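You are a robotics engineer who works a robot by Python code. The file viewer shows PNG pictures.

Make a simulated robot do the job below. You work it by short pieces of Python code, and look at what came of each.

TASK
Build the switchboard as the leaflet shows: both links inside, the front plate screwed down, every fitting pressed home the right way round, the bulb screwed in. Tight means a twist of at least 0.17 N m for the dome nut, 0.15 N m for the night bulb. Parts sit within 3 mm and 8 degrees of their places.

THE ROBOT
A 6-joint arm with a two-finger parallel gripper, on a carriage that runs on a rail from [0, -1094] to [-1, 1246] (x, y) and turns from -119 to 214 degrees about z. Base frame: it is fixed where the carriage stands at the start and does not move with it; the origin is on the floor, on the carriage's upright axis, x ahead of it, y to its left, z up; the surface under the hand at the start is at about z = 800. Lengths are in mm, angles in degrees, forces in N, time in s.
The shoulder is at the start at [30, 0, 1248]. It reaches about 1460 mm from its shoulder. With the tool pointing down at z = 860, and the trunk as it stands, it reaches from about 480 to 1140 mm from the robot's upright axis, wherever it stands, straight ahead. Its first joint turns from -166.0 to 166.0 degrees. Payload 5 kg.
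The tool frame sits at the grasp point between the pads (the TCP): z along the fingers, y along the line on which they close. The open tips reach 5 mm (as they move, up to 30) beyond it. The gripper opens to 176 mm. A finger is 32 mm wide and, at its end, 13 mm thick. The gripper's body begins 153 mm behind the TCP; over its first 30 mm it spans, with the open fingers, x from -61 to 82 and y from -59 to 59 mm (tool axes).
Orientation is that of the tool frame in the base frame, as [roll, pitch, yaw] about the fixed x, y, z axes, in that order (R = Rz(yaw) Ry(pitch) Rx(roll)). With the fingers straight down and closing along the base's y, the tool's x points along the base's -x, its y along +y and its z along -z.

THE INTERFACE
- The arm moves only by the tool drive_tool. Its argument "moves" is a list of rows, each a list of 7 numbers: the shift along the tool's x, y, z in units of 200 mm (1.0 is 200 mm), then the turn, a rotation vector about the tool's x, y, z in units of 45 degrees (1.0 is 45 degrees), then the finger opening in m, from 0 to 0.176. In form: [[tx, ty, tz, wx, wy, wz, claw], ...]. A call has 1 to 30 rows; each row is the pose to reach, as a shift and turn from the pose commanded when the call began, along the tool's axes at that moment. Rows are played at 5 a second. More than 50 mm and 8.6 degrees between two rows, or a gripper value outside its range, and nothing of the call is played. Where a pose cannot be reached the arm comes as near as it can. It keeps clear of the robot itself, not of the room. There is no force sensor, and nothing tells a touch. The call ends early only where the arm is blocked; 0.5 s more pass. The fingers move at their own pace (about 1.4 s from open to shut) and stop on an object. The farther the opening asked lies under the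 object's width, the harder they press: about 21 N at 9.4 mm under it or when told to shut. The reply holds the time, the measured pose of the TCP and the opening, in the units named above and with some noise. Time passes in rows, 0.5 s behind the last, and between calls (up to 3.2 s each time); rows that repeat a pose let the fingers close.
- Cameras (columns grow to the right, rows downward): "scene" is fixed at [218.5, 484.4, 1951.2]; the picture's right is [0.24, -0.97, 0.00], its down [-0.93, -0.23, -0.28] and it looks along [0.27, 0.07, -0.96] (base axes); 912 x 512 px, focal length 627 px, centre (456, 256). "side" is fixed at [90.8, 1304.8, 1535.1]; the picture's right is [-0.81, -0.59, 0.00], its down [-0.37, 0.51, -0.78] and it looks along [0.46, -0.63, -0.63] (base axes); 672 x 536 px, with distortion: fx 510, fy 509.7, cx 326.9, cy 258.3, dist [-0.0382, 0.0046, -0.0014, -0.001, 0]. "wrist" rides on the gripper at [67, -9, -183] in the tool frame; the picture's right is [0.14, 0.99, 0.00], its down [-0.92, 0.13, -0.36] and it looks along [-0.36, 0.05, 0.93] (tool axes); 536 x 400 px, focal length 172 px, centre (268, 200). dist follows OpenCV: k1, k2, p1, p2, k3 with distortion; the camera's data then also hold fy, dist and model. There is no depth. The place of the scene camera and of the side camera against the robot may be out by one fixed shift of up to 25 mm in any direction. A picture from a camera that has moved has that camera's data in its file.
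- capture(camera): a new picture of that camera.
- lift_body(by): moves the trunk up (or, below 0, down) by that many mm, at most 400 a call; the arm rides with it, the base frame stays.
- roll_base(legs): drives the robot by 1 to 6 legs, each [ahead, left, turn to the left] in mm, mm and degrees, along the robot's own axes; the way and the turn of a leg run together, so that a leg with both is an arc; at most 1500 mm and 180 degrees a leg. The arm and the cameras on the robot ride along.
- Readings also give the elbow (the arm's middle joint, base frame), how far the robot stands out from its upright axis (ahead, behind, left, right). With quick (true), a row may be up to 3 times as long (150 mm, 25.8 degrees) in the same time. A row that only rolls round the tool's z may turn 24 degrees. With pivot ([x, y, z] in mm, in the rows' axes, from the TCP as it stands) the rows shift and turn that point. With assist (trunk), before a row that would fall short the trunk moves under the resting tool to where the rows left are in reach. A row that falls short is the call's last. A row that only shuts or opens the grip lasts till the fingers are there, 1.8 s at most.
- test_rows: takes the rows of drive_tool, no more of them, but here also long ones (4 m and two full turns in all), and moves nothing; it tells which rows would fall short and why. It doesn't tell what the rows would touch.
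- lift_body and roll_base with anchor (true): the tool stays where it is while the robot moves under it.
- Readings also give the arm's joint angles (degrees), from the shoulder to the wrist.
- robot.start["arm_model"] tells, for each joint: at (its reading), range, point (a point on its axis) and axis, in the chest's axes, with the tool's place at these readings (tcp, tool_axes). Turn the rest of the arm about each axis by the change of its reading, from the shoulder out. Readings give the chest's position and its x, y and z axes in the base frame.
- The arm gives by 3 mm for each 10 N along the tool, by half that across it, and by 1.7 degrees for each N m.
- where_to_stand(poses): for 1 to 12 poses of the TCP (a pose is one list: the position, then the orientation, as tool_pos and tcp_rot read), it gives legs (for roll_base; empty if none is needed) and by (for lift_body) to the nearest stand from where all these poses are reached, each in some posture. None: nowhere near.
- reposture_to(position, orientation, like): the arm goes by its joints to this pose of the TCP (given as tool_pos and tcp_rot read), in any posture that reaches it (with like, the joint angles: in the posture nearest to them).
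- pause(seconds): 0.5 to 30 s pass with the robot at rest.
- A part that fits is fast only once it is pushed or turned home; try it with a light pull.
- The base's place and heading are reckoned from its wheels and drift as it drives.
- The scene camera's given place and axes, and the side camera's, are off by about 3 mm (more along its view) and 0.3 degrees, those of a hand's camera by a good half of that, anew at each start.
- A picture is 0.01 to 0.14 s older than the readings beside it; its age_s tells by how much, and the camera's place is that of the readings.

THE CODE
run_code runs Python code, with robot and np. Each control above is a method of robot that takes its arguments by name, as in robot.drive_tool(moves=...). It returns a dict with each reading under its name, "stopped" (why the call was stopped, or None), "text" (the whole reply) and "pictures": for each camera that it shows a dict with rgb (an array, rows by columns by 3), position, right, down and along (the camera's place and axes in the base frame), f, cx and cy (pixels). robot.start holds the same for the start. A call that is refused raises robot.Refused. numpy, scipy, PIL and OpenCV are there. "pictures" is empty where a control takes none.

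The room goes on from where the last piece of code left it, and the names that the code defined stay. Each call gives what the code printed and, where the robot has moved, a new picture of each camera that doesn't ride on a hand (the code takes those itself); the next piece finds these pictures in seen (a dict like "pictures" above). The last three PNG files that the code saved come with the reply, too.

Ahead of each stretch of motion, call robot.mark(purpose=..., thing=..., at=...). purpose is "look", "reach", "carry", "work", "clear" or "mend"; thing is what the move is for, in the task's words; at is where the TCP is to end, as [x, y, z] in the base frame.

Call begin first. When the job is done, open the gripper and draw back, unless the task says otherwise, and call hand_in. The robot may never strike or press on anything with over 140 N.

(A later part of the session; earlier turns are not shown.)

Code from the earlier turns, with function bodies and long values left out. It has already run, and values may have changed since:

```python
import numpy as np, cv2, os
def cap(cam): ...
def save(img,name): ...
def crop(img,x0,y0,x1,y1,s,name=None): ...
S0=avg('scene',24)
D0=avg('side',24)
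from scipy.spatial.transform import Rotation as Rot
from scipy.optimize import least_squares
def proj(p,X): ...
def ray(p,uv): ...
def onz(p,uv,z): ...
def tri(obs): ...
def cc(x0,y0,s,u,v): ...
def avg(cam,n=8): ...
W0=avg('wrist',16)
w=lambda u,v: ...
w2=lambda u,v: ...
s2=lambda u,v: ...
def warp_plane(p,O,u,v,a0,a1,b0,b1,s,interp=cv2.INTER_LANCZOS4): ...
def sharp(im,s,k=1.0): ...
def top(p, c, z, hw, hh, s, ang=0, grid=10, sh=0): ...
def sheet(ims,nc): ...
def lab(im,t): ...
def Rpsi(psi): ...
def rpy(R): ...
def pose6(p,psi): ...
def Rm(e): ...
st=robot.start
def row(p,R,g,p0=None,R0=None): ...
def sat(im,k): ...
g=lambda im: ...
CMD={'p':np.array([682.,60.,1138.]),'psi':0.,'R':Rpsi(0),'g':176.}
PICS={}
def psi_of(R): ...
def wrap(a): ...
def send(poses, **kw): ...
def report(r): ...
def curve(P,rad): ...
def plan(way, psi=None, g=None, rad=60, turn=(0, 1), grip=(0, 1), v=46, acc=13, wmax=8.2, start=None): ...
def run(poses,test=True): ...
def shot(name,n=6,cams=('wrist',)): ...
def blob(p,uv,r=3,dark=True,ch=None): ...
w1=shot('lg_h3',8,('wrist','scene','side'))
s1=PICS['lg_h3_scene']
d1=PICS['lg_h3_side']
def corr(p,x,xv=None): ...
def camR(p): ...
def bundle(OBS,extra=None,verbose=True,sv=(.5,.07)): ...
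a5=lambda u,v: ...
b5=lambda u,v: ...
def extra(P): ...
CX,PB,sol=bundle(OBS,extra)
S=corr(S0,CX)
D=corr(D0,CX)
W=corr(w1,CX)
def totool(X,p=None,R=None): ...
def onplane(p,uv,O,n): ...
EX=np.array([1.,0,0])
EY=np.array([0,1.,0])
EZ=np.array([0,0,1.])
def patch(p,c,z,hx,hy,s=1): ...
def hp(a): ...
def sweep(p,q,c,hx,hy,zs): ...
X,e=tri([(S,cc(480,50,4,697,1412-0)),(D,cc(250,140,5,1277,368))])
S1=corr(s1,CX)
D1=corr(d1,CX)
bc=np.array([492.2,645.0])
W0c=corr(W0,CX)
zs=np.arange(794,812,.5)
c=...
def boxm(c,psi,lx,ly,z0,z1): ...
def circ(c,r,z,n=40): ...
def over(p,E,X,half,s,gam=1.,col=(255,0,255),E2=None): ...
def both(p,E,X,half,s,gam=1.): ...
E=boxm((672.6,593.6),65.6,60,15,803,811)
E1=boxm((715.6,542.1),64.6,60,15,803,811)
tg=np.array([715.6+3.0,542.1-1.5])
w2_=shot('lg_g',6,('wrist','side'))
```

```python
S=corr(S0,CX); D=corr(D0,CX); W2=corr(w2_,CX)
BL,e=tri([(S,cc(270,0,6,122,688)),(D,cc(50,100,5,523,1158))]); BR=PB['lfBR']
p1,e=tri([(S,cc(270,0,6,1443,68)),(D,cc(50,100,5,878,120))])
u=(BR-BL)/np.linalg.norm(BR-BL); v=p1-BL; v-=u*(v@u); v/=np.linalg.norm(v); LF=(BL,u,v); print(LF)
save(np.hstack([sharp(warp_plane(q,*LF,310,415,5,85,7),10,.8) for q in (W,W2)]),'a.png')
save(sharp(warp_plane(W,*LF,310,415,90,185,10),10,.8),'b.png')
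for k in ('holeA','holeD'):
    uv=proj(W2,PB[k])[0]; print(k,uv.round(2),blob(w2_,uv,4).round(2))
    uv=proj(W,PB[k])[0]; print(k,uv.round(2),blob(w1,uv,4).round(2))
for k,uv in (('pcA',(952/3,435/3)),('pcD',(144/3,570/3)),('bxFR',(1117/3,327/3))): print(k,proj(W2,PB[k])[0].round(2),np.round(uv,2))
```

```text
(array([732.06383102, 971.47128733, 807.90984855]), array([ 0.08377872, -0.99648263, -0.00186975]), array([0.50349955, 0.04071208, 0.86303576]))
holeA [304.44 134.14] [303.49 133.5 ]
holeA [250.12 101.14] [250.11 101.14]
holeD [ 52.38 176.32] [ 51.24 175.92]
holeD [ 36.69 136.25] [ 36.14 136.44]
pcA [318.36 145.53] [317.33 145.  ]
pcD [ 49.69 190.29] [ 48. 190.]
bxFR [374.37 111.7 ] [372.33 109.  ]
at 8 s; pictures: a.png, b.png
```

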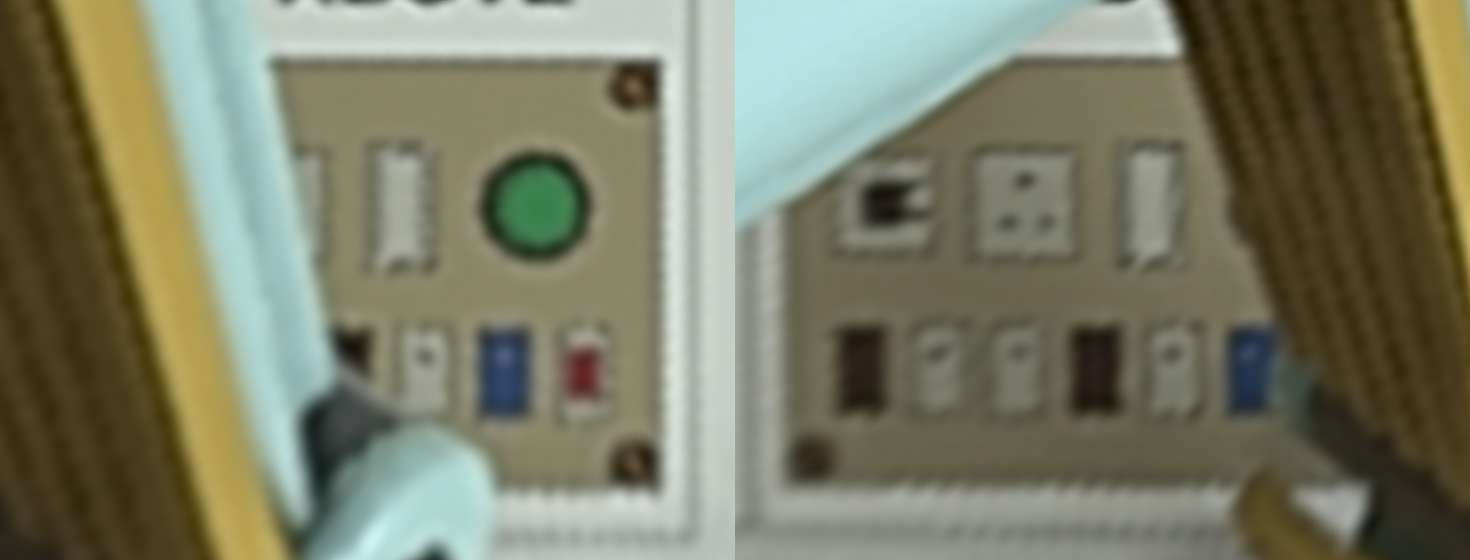

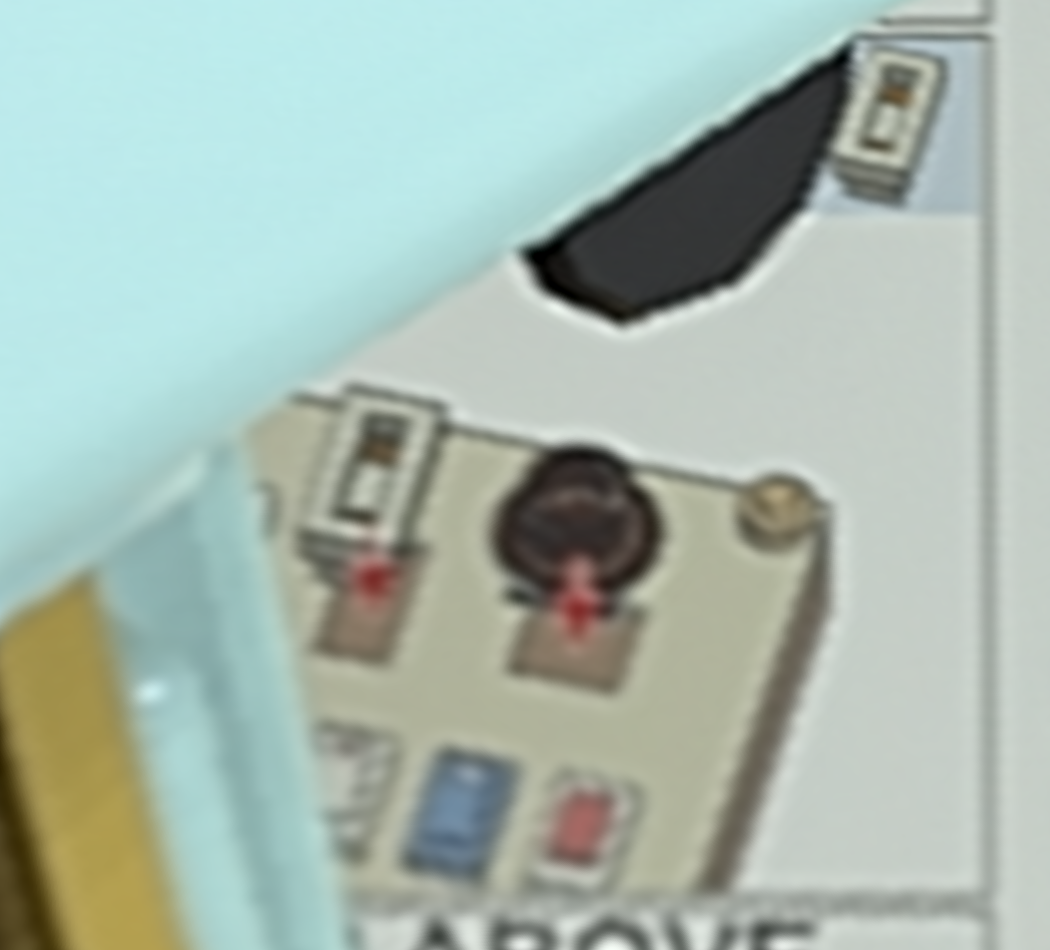

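```python
from scipy.ndimage import map_coordinates
def gray(p):
    if 'gray' not in p: p['gray']=p['rgb'].mean(2)
    return p['gray']
def edge_pts(p,A,B,nout,step=2.5,srch=3.,trim=2.,minc=25,im=None,pol=-1):
    # A,B 3D ends; nout: 3D outward normal of the bright face. returns t-params and measured image points
    im=gray(p) if im is None else im
    a,b=proj(p,[A,B]); L=np.linalg.norm(b-a)
    if not np.isfinite(L) or L<2*trim+1 or L>3000: return np.zeros(0),np.zeros((0,2)),np.zeros((0,2))
    t=np.linspace(trim/L,1-trim/L,max(2,int((L-2*trim)/step)+1)); X=A+t[:,None]*(B-A)
    uv=proj(p,X); d=(b-a)/L; n=np.array([-d[1],d[0]])
    if (proj(p,(A+B)/2+nout)[0]-proj(p,(A+B)/2)[0])@n<0: n=-n
    ok=(uv[:,0]>srch+2)&(uv[:,0]<im.shape[1]-srch-2)&(uv[:,1]>srch+2)&(uv[:,1]<im.shape[0]-srch-2)&(((X-p['position'])@p['along'])>20)
    if 'mask' in p: ok[ok]&=p['mask'][uv[ok,1].astype(int),uv[ok,0].astype(int)]
    t=t[ok]; uv=uv[ok]; s=np.arange(-srch-2,srch+2.01,.25)
    if not len(t): return t,uv,uv
    prof=0
    for k in (-.7,0,.7):
        q=uv[:,None]+s[None,:,None]*n+k*d-.5
        prof=prof+map_coordinates(im,[q[...,1],q[...,0]],order=1)/3
    g=pol*(prof[:,2:]-prof[:,:-2])/.5; sg=s[1:-1]; T=[];U=[]
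    for i in range(len(t)):
        j=np.argmax(np.where(np.abs(sg)<=srch,g[i],-1e9))
        if g[i,j]<minc or abs(sg[j])>=srch: continue
        m=np.abs(sg-sg[j])<=1.5; wt=np.clip(g[i]-.35*g[i,j],0,None)*m
        T.append(t[i]); U.append(uv[i]+n*(wt@sg)/wt.sum())
    return np.array(T),np.array(U).reshape(-1,2),np.tile(n,(len(T),1))
def frame(c,ang):
    a=np.radians(ang); return np.array(c,float),np.array([np.sin(a),-np.cos(a),0]),np.array([np.cos(a),np.sin(a),0])
WIN={**{'s%d'%(i+1):[-120+40*i,-50,21,41] for i in range(7)},'reg':[-109,35,45,45],'soc':[-36.5,35,46,51],'fus':[27,35,23,53],'hol':[95,35,36,37]}
def plate_edges(win,wins=None):
    E=[]  # (a,b,n) in plate coords; n points away from the plate's material
    def rect(c,sg):
        u,v,w_,h=c
        for sx,sy in((1,0),(-1,0),(0,1),(0,-1)):
            m=np.array([u+sx*w_/2,v+sy*h/2]); d=np.array([abs(sy)*w_/2,abs(sx)*h/2])
            E.append((m-d,m+d,sg*np.array([sx,sy],float)))
    rect([0,0,320,220],1)
    for k in (win if wins is None else wins): rect(win[k],-1)
    return E
def to3(F,q): return F[0]+np.outer(np.atleast_2d(q)[:,0],F[1])+np.outer(np.atleast_2d(q)[:,1],F[2])
def handmask(p):
    im=p['rgb']; R_,G_,B_=im[...,0],im[...,1],im[...,2]
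    teal=(G_-R_>14)&(B_-R_>10); yel=(R_-B_>45)&(G_-B_>38)&(B_<0.55*R_)
    m=(teal|yel).astype(np.uint8); m=cv2.morphologyEx(m,cv2.MORPH_OPEN,np.ones((2,2),np.uint8))
    m=cv2.dilate(m,np.ones((11,11),np.uint8))>0
    yy,xx=np.mgrid[:400,:536]; m|=yy>262+xx*0.09
    return ~m
def measure_plate(p,F,win,wins=None,srch=2.5):
    out=[]
    for i,(a,b,n) in enumerate(plate_edges(win,wins)):
        A,B=to3(F,[a,b]); n3=n[0]*F[1]+n[1]*F[2]; vv=p['position']-(A+B)/2
        if i>=4 and (vv@n3)/vv[2]>0.04: continue
        if i<4 and p['cam']=='wrist' and (vv@n3)/vv[2]>0.04: continue
        t,U,N=edge_pts(p,A,B,n3,srch=srch,step=2.5 if i>=4 else 6,minc=20)
        if len(t): out.append((i,t,U,N))
    return out
for k in('lg_h3','lg_g'): PICS[k]['mask']=handmask(PICS[k])
W0['mask']=handmask(W0); W0['cmd']={'p':np.array([682.,60,1138]),'R':Rpsi(0),'psi':0}; W0['read']=st
pc=np.mean([PB['hole'+k] for k in 'ABCD'],axis=0); upv=PB['holeA']+PB['holeD']-PB['holeB']-PB['holeC']; pang=np.degrees(np.arctan2(upv[1],upv[0])); print(pc,pang)
views=[S0,W0,w1,w2_]; z=np.r_[np.zeros(6*len(views)),0,0,np.zeros(17)]
def unpackwin(q):
    wn={k:list(v) for k,v in WIN.items()}
    for i in range(7): wn['s%d'%(i+1)][1]+=q[0]; wn['s%d'%(i+1)][2]+=q[1]; wn['s%d'%(i+1)][3]+=q[2]
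    for j,k in enumerate(('reg','soc','fus','hol')):
        wn[k][0]+=q[5+3*j]; wn[k][2]+=q[6+3*j]; wn[k][3]+=q[7+3*j]; wn[k][1]+=q[3]
    return wn
F=frame(pc,pang); nv=6*len(views)
for it in range(3):
    wn=unpackwin(z[nv+2:])
    M=[measure_plate(corr(p,CX,z[6*i:6*i+6]),F,wn) for i,p in enumerate(views)]
    def f(z):
        E=plate_edges(unpackwin(z[nv+2:])); r=[z[:nv]/np.tile([2,2,2,.3,.3,.3],len(views)),z[nv+2:]/2]
        for i,p in enumerate(views):
            q=corr(p,CX,z[6*i:6*i+6]); bias=z[nv+(p['cam']=='wrist')]
            X=np.vstack([to3(F,E[e][0]+t[:,None]*(E[e][1]-E[e][0])) for e,t,U,N in M[i]]); U=np.vstack([m[2] for m in M[i]]); N=np.vstack([m[3] for m in M[i]])
            r.append((((U-proj(q,X))*N).sum(1)-bias)/.2)
            for k,h in (('A',(-146,96)),('B',(-146,-96)),('C',(146,-96)),('D',(146,96))):
                if (i,k) in HB: r.append((proj(q,to3(F,h)-1.*EZ)[0]-HB[i,k])/.15)
        return np.concatenate(r)
    HB={}
    for i,k in [(0,'A'),(0,'B'),(0,'C'),(0,'D'),(1,'A'),(1,'B'),(1,'C'),(2,'A'),(2,'D'),(3,'A'),(3,'D')]:
        HB[i,k]=blob(views[i],proj(corr(views[i],CX,z[6*i:6*i+6]),PB['hole'+k])[0],4 if i>1 else 2.5 if i==0 else 2)
    s=least_squares(f,z,loss='soft_l1'); z=s.x
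print(z[:nv].reshape(-1,6).round(2),z[nv:nv+2].round(2),np.median(np.abs(s.fun)))
print({k:np.round(v,1).tolist() for k,v in unpackwin(z[nv+2:]).items()})
for i,p in enumerate(views):
    if i==0: continue
    q=corr(p,CX,z[6*i:6*i+6])
    for nm,pp,RR in (('cmd',p['cmd']['p'],p['cmd']['R']),('read',np.array(p['read']['tool_pos']),Rm(p['read']['tcp_rot']))):
        print(i,nm,(RR.T@(q['position']-pp)).round(2),Rot.from_matrix((camR(q)@RR).T).as_euler('xyz',degrees=True).round(2))
```

```text
[791.41734275 372.19462253 820.91213964] 81.7769245581782
[[-2.93 -0.05  2.02  0.04 -0.09 -0.04]
 [-1.73 -1.64  1.03  0.06 -0.08  0.  ]
 [-0.29 -0.34  0.22  0.11  0.04 -0.02]
 [-0.64  0.97  0.82 -0.01  0.11  0.  ]] [0.18 0.32] 0.31218810540524067
{'s1': [-120.0, -50.0, 21.5, 40.4], 's2': [-80.0, -50.0, 21.5, 40.4], 's3': [-40.0, -50.0, 21.5, 40.4], 's4': [0.0, -50.0, 21.5, 40.4], 's5': [40.0, -50.0, 21.5, 40.4], 's6': [80.0, -50.0, 21.5, 40.4], 's7': [120.0, -50.0, 21.5, 40.4], 'reg': [-107.9, 34.9, 44.5, 44.3], 'soc': [-36.3, 34.9, 45.9, 50.5], 'fus': [27.2, 34.9, 22.9, 52.4], 'hol': [95.6, 34.9, 35.7, 36.6]}
1 cmd [  69.66  -10.17 -182.59] [-21.48   0.06  81.99]
1 read [  69.84  -10.61 -182.68] [-21.49   0.16  81.89]
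2 cmd [  68.85   -6.15 -182.98] [-21.54   0.    82.07]
2 read [  69.48   -7.74 -182.96] [-21.64  -0.01  81.97]
3 cmd [  67.78   -8.38 -182.48] [-21.29   0.19  81.88]
3 read [  68.19   -7.32 -182.58] [-21.38   0.08  81.98]
at 8 s; pictures: none, as the robot has not moved
```

```python
def grip(g):
    return send([(CMD['p'].copy(),CMD['psi'],g)])
grip(4)
w3=shot('lg_c',4)
seatR=np.array([480.2,585.0])
robot.mark(purpose='carry',thing='green link',at=[*seatR,843.8])
p0=CMD['p']
r=run(plan([[p0[0],p0[1],915],[*seatR,915],[*seatR,854]],psi=90,rad=60,turn=(.12,.8)))
w4=shot('lg_p',6,('wrist','side'))
crop(w4['rgb'],0,0,536,340,3,'a.png'); save(np.hstack([crop(w3['rgb'],238,150,298,240,12),crop(w4['rgb'],238,150,298,240,12)]),'b.png')
```

```text
t=9.0 cmd [718.6 540.6 835.3] 64.6 err [0.8 0.3 0.9] [0.  0.  0.1] gap 7.8 q7 -26.6 
t=11.7 cmd [480.2 585.  854. ] 90.0 err [-1.2 -0.1 -0.3] [-0.  -0.1 -0.3] gap 7.8 q7 -37.2
at 12 s; pictures: scene, side, a.png, b.png
```

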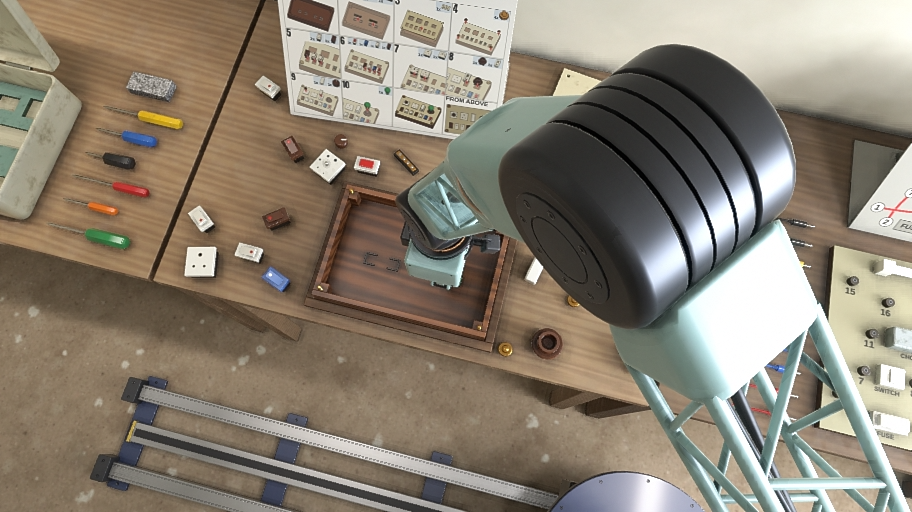

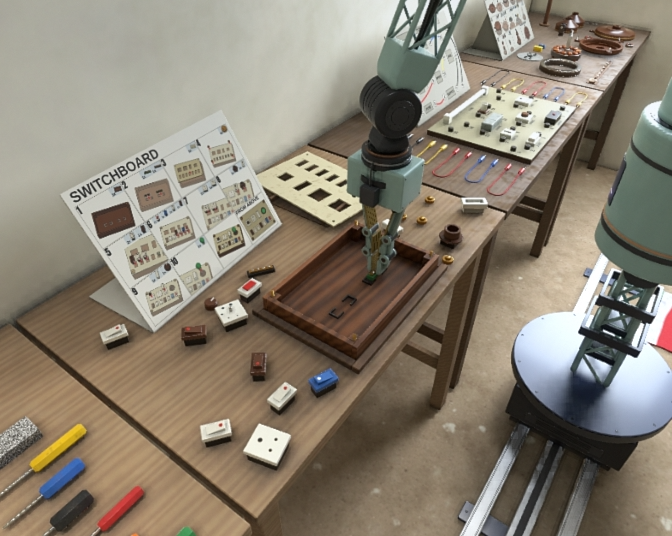

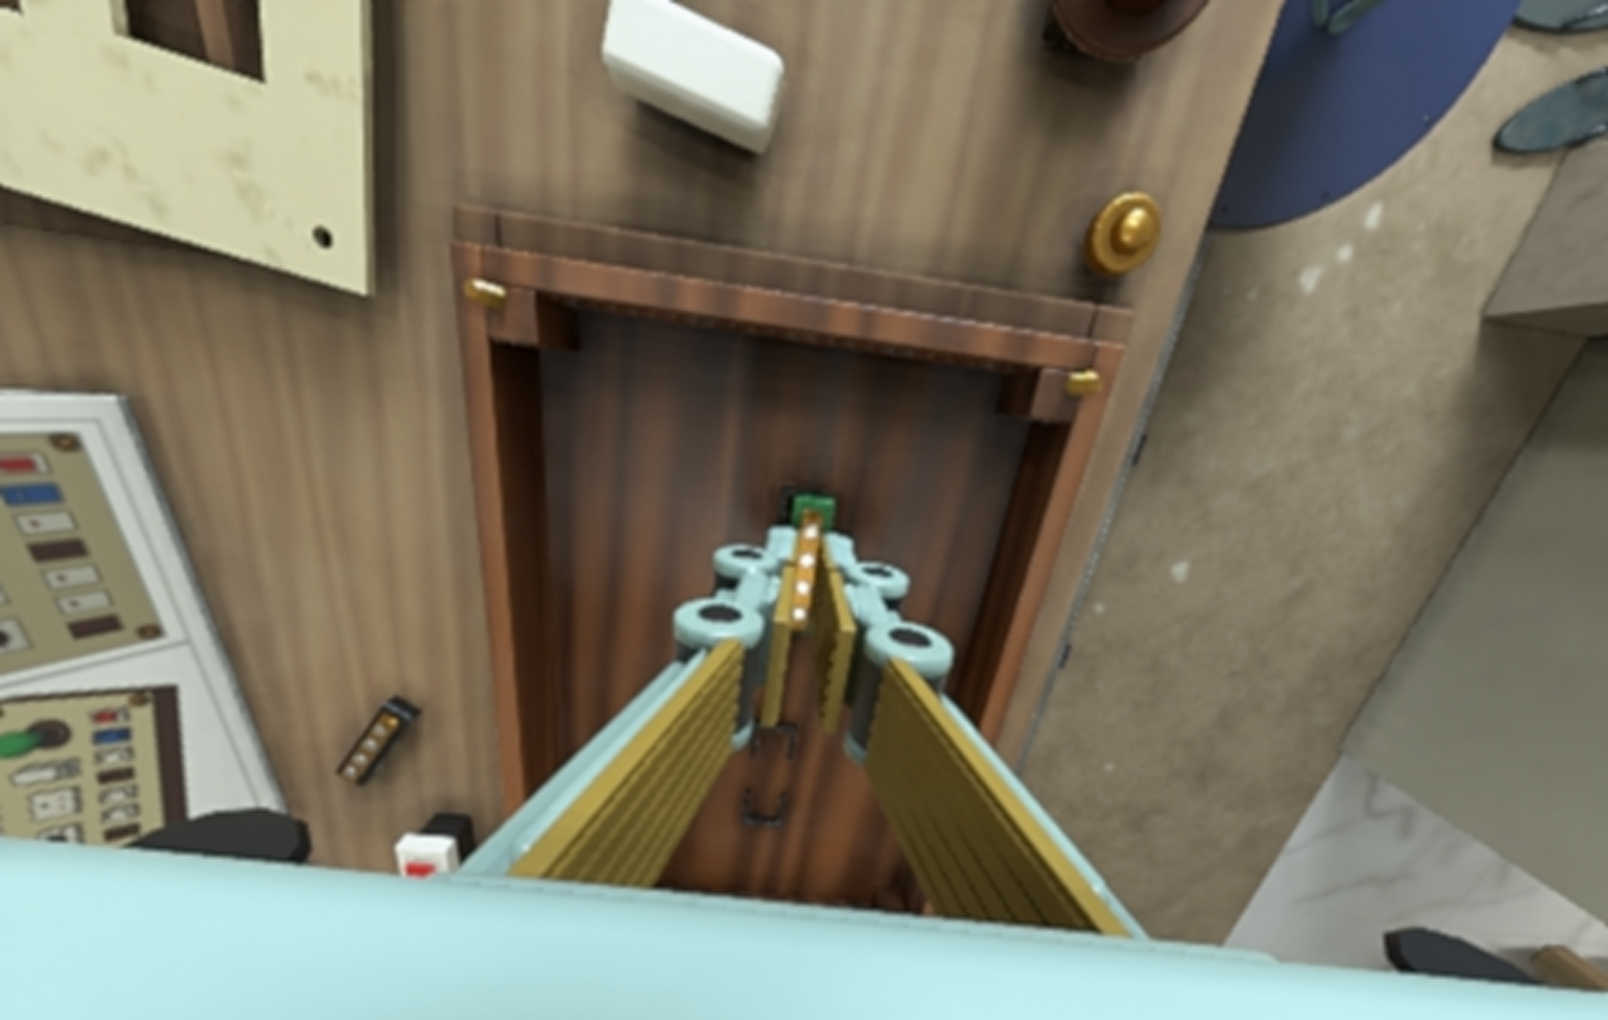

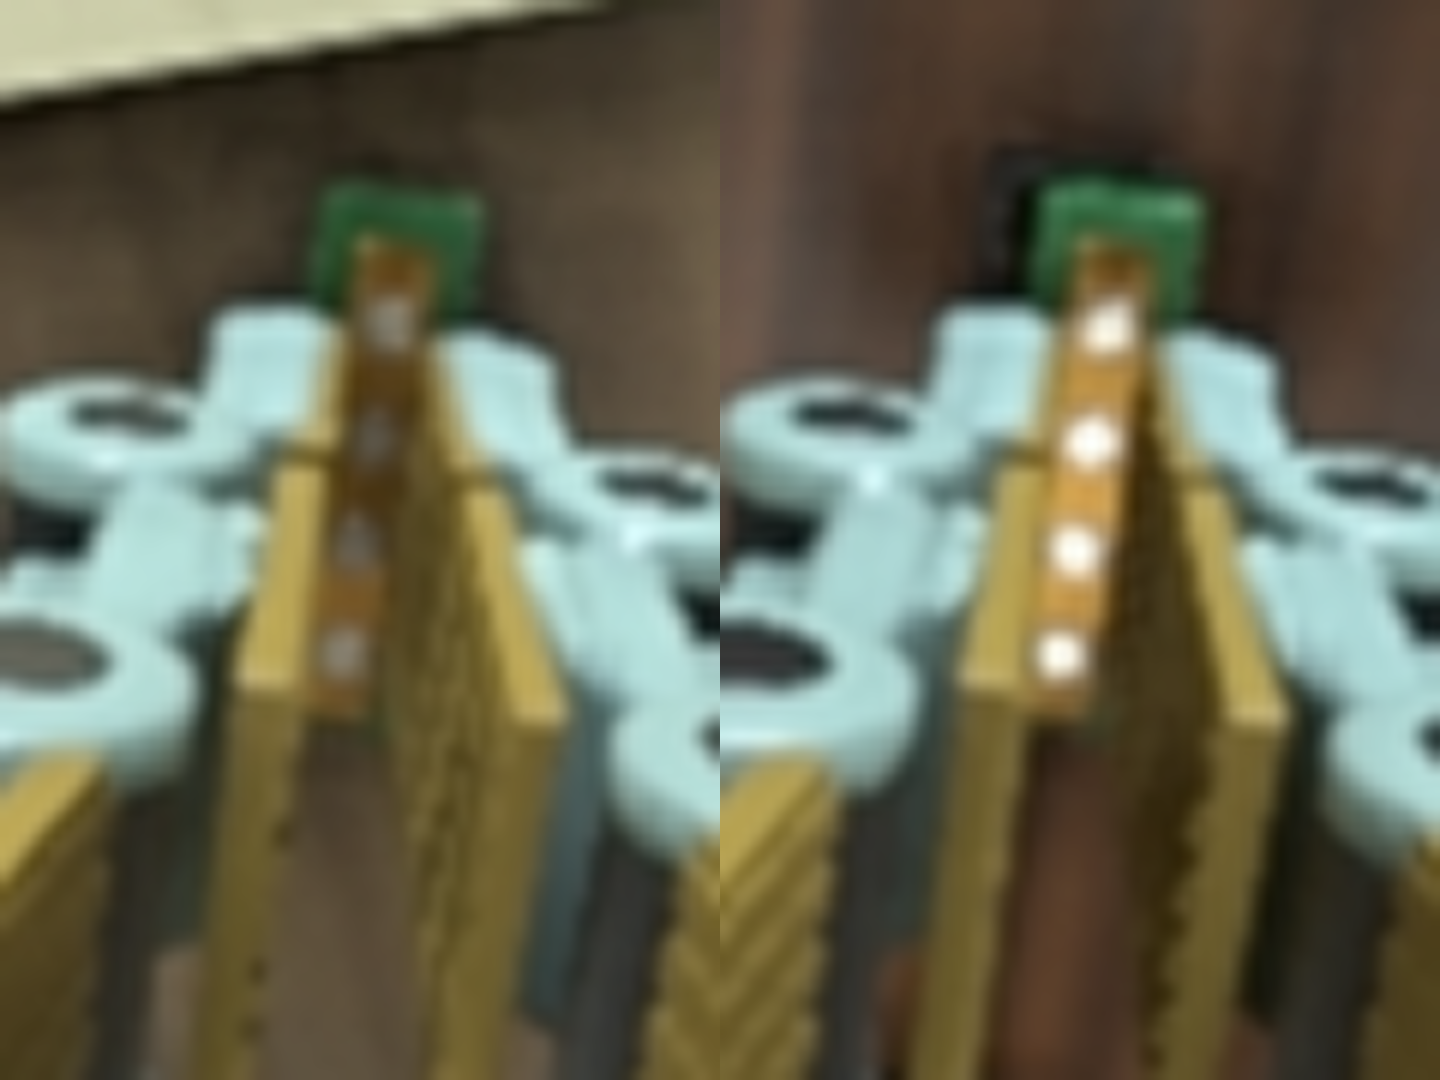

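```python
MR=Rot.from_euler('xyz',[-21.42,0.06,81.97],degrees=True).as_matrix().T   # camR @ Rtool
MP=np.array([68.0,-9.8,-182.7])
def wcam(pic,p,R):
    q=dict(pic); R2=MR@R.T; q['position']=np.asarray(p,float)+R@MP; q['right'],q['down'],q['along']=R2; q['_R']=R2; return q
def tcam(pic): return wcam(pic,np.zeros(3),np.eye(3))
def rcam(pic): return wcam(pic,pic['read']['tool_pos'],Rm(pic['read']['tcp_rot']))
def ccam(pic): return wcam(pic,pic['cmd']['p'],pic['cmd']['R'])
T4=tcam(w4)
sc=[blob(w4,cc(238,150,12,u-720,v),2.6,dark=False) for u,v in((1108,325),(1089,441),(1074,550),(1058,655))]
for zz in (20,23,26): print(zz,np.array([onz(T4,q,zz) for q in sc]).round(2).tolist())
T3=tcam(w2_); print('open pads',[onplane(T3,cc(228,150,12,u,v),np.array([16.,0,0]),EX).round(1) for u,v in((347,312),(657,352))])
T1=tcam(w1); print('open pads',[onplane(T1,uv,np.array([16.,0,0]),EX).round(1) for uv in(cc(225,160,12,346,183),cc(270,160,12,678-480,240))])
C4=ccam(w4); g=lambda p: {**p,'rgb':255*(p['rgb']/255)**.6}
save(np.vstack([top(g(C4),(480.2,645),809,110,30,7),top(g(W),(480.2,645),809,110,30,7)]),'a.png')
save(np.hstack([top(g(C4),(492.2,520),845,50,125,5),top(g(W),(492.2,520),845,50,125,5),top(g(S),(492.2,520),845,50,125,5)]),'b.png')
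```

```text
20 [[18.33, 0.23, 20.0], [6.61, 0.22, 20.0], [-5.3, 0.27, 20.0], [-17.14, 0.25, 20.0]]
23 [[17.6, 0.38, 23.0], [5.7, 0.37, 23.0], [-6.38, 0.42, 23.0], [-18.4, 0.4, 23.0]]
26 [[16.86, 0.53, 26.0], [4.79, 0.51, 26.0], [-7.47, 0.57, 26.0], [-19.66, 0.55, 26.0]]
open pads [array([ 16. , -16.2,  28.1]), array([16. , 16.5, 29.3])]
open pads [array([ 16. , -20.2,  29.8]), array([16. , 21.3, 28.5])]
at 12 s; pictures: a.png, b.png
```

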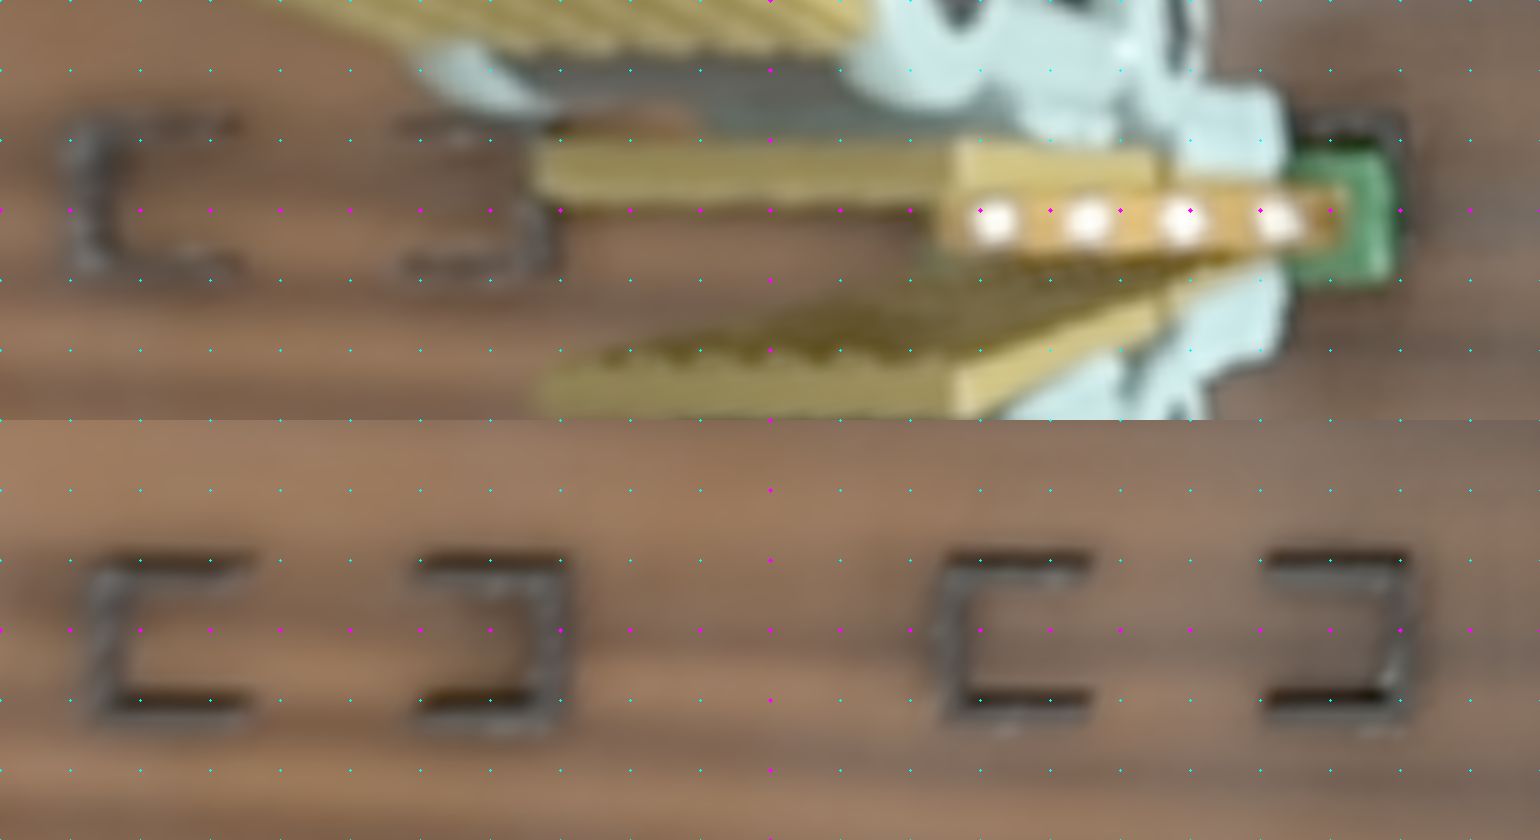

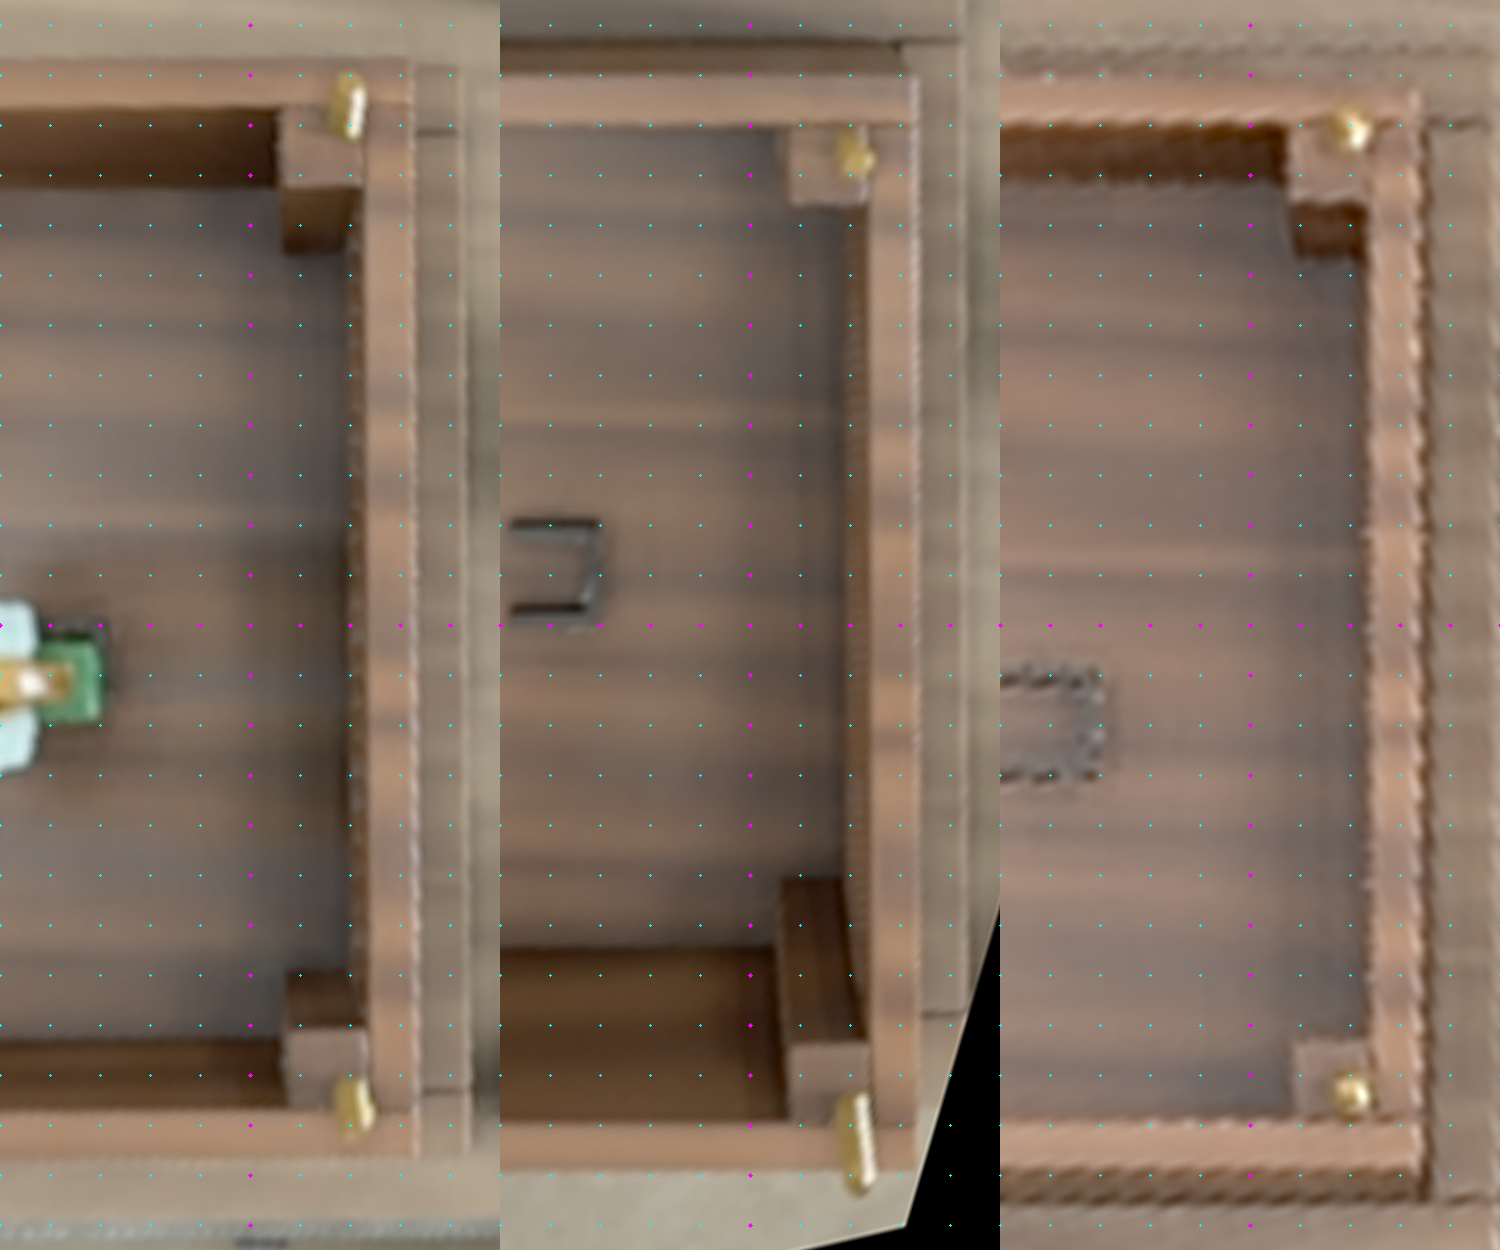

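```python
tg=np.array([483.0,585.6])
r=run([(np.r_[tg,852.],90.1,4),(np.r_[tg,849.5],90.1,4),(np.r_[tg,847.],90.1,4),(np.r_[tg,845.],90.1,4),(np.r_[tg,843.],90.1,4)])
w5=shot('lg_s',6,('wrist','side'))
save(np.hstack([crop(g(w4)['rgb'],238,150,298,240,12),crop(g(w5)['rgb'],238,150,298,240,12)]),'b.png')
save(np.hstack([crop(g(PICS['lg_p_side'])['rgb'],350,250,395,295,14),crop(g(PICS['lg_s_side'])['rgb'],350,250,395,295,14)]),'c.png')
save(np.hstack([top(g(ccam(w5)),(492.2,520),845,50,125,5),top(g(W),(492.2,520),845,50,125,5)]),'a.png')
```

```text
t=12.8 cmd [483.  585.6 843. ] 90.1 err [-0.5 -0.1  1.5] [ 0.   0.  -0.4] gap 7.8 q7 -37.5
at 13 s; pictures: scene, side, b.png, c.png, a.png
```

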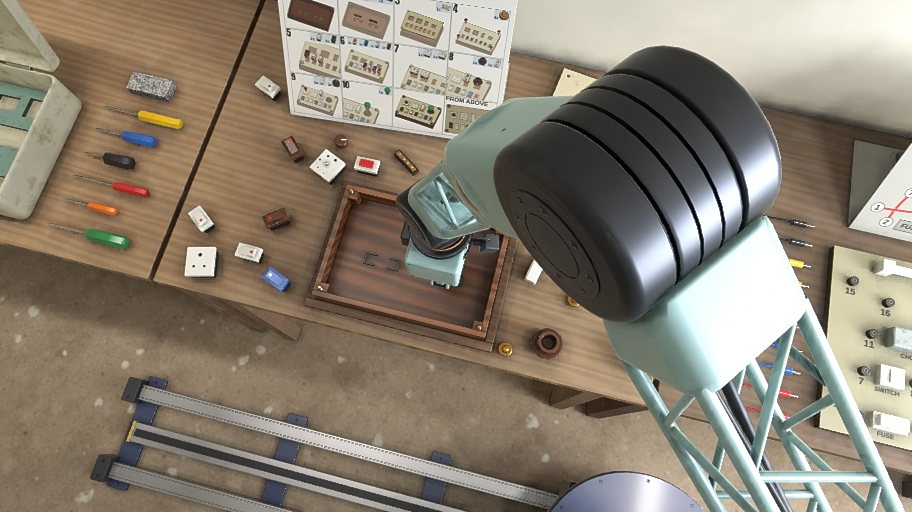

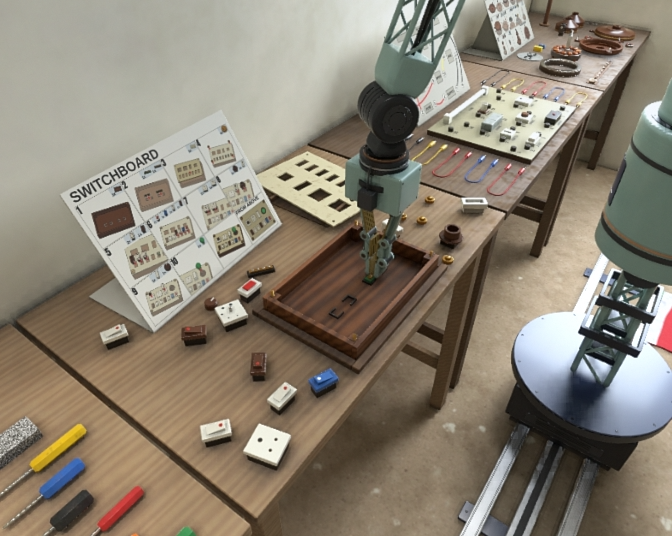

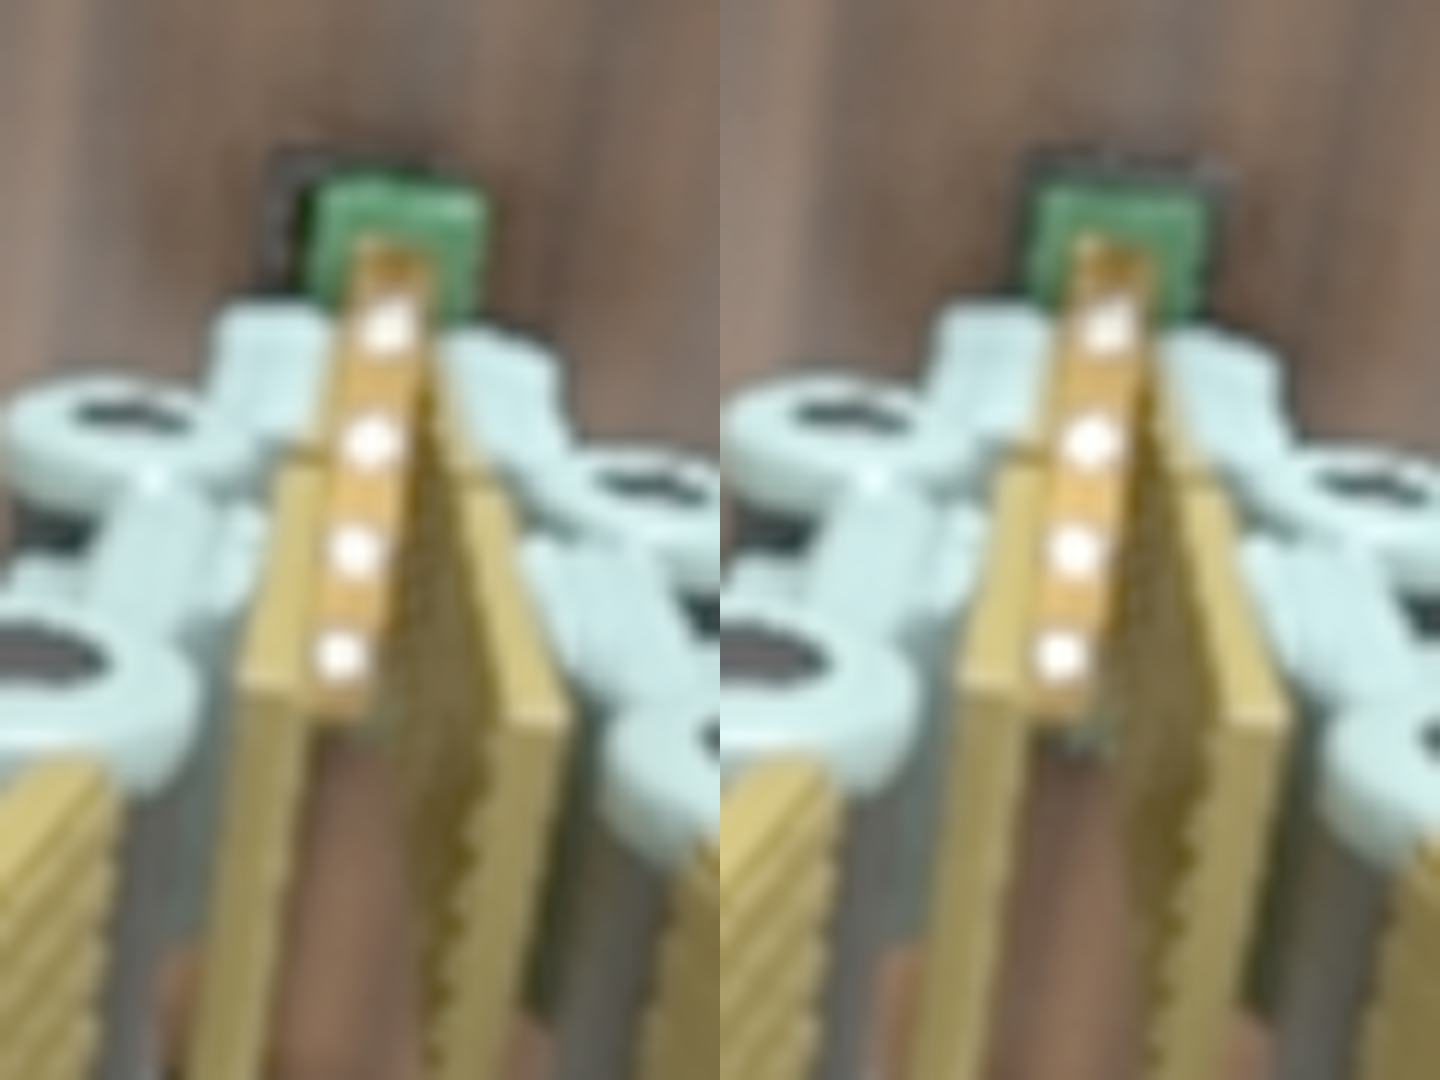

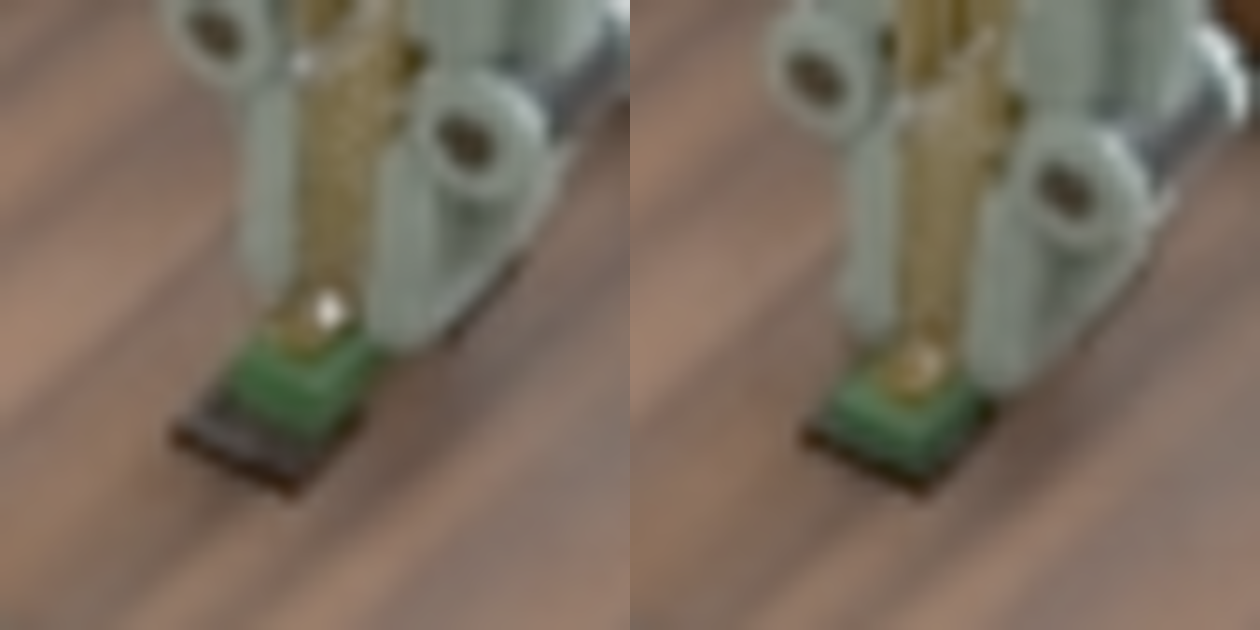

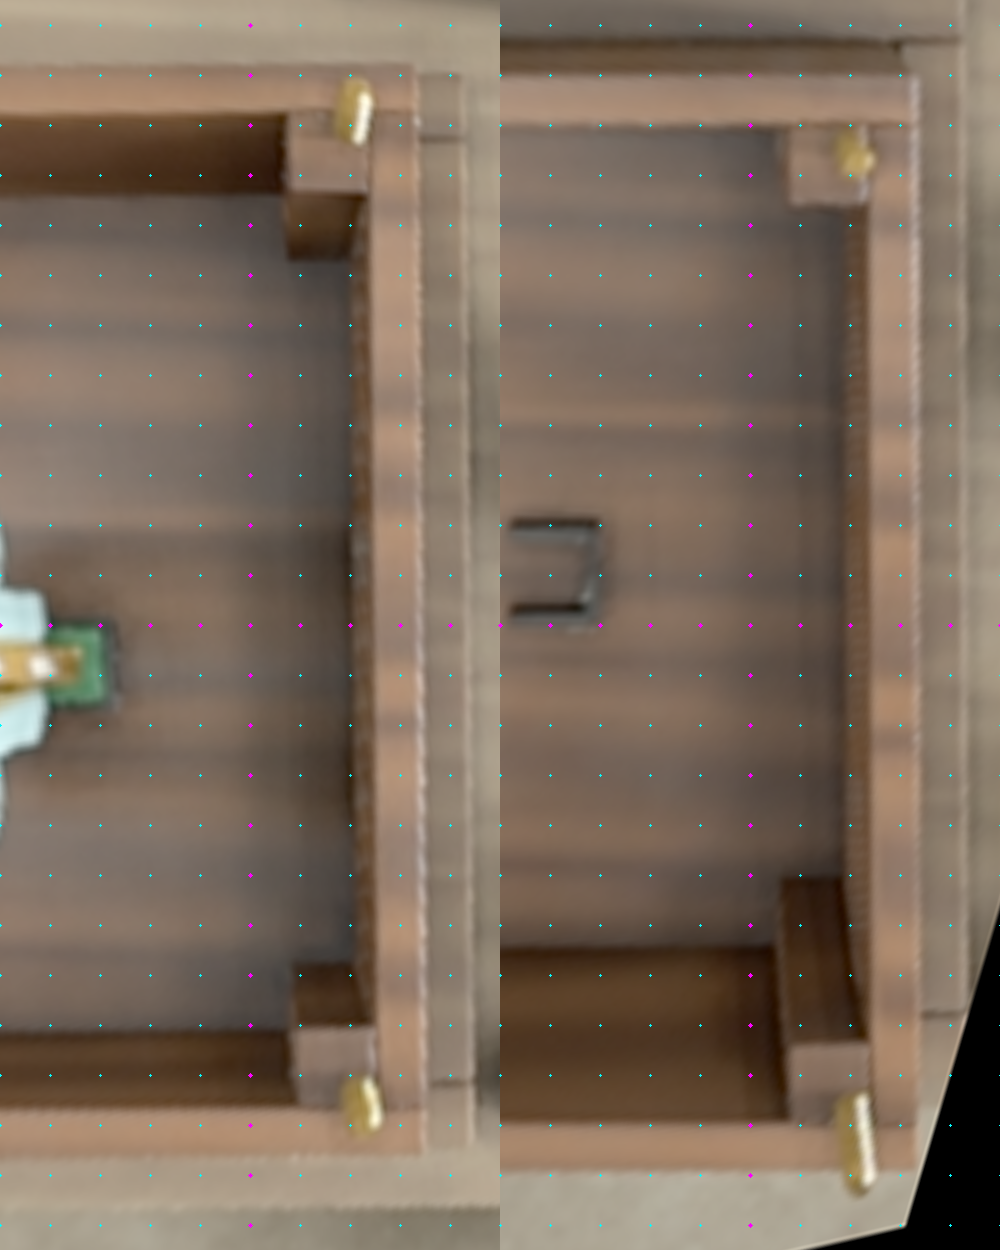

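```python
robot.mark(purpose='work',thing='green link',at=[*tg,843])
r=run([(np.r_[tg,840.5],90.1,4),(np.r_[tg,838.],90.1,4)])
w6=shot('lg_s2',4)
r=run([(np.r_[tg,842.],90.1,4),(np.r_[tg,846.5],90.1,4)])
w7=shot('lg_s3',4)
save(np.hstack([crop(g(q)['rgb'],248,150,290,220,12) for q in (w5,w6,w7)]),'b.png')
for q in (w5,w6,w7): print(q['position'],[blob(q,cc(238,150,12,u-720,v),2.6,dark=False).round(2) for u,v in((1108,325),(1058,655))])
```

```text
t=13.4 cmd [483.  585.6 838. ] 90.1 err [-0.5 -0.1  6.5] [ 0.   0.  -0.4] gap 7.8 q7 -37.5 
t=14.0 cmd [483.  585.6 846.5] 90.1 err [-0.5  0.  -2. ] [ 0.   0.  -0.4] gap 7.8 q7 -37.4 
[ 491.8  518.9 1027.5] [array([270.26, 177.71]), array([266.34, 204.52])]
[ 491.7  518.8 1027.4] [array([270.31, 177.63]), array([266.34, 204.53])]
[ 491.8  519.1 1027.6] [array([270.32, 177.64]), array([266.32, 204.53])]
at 14 s; pictures: scene, side, b.png
```

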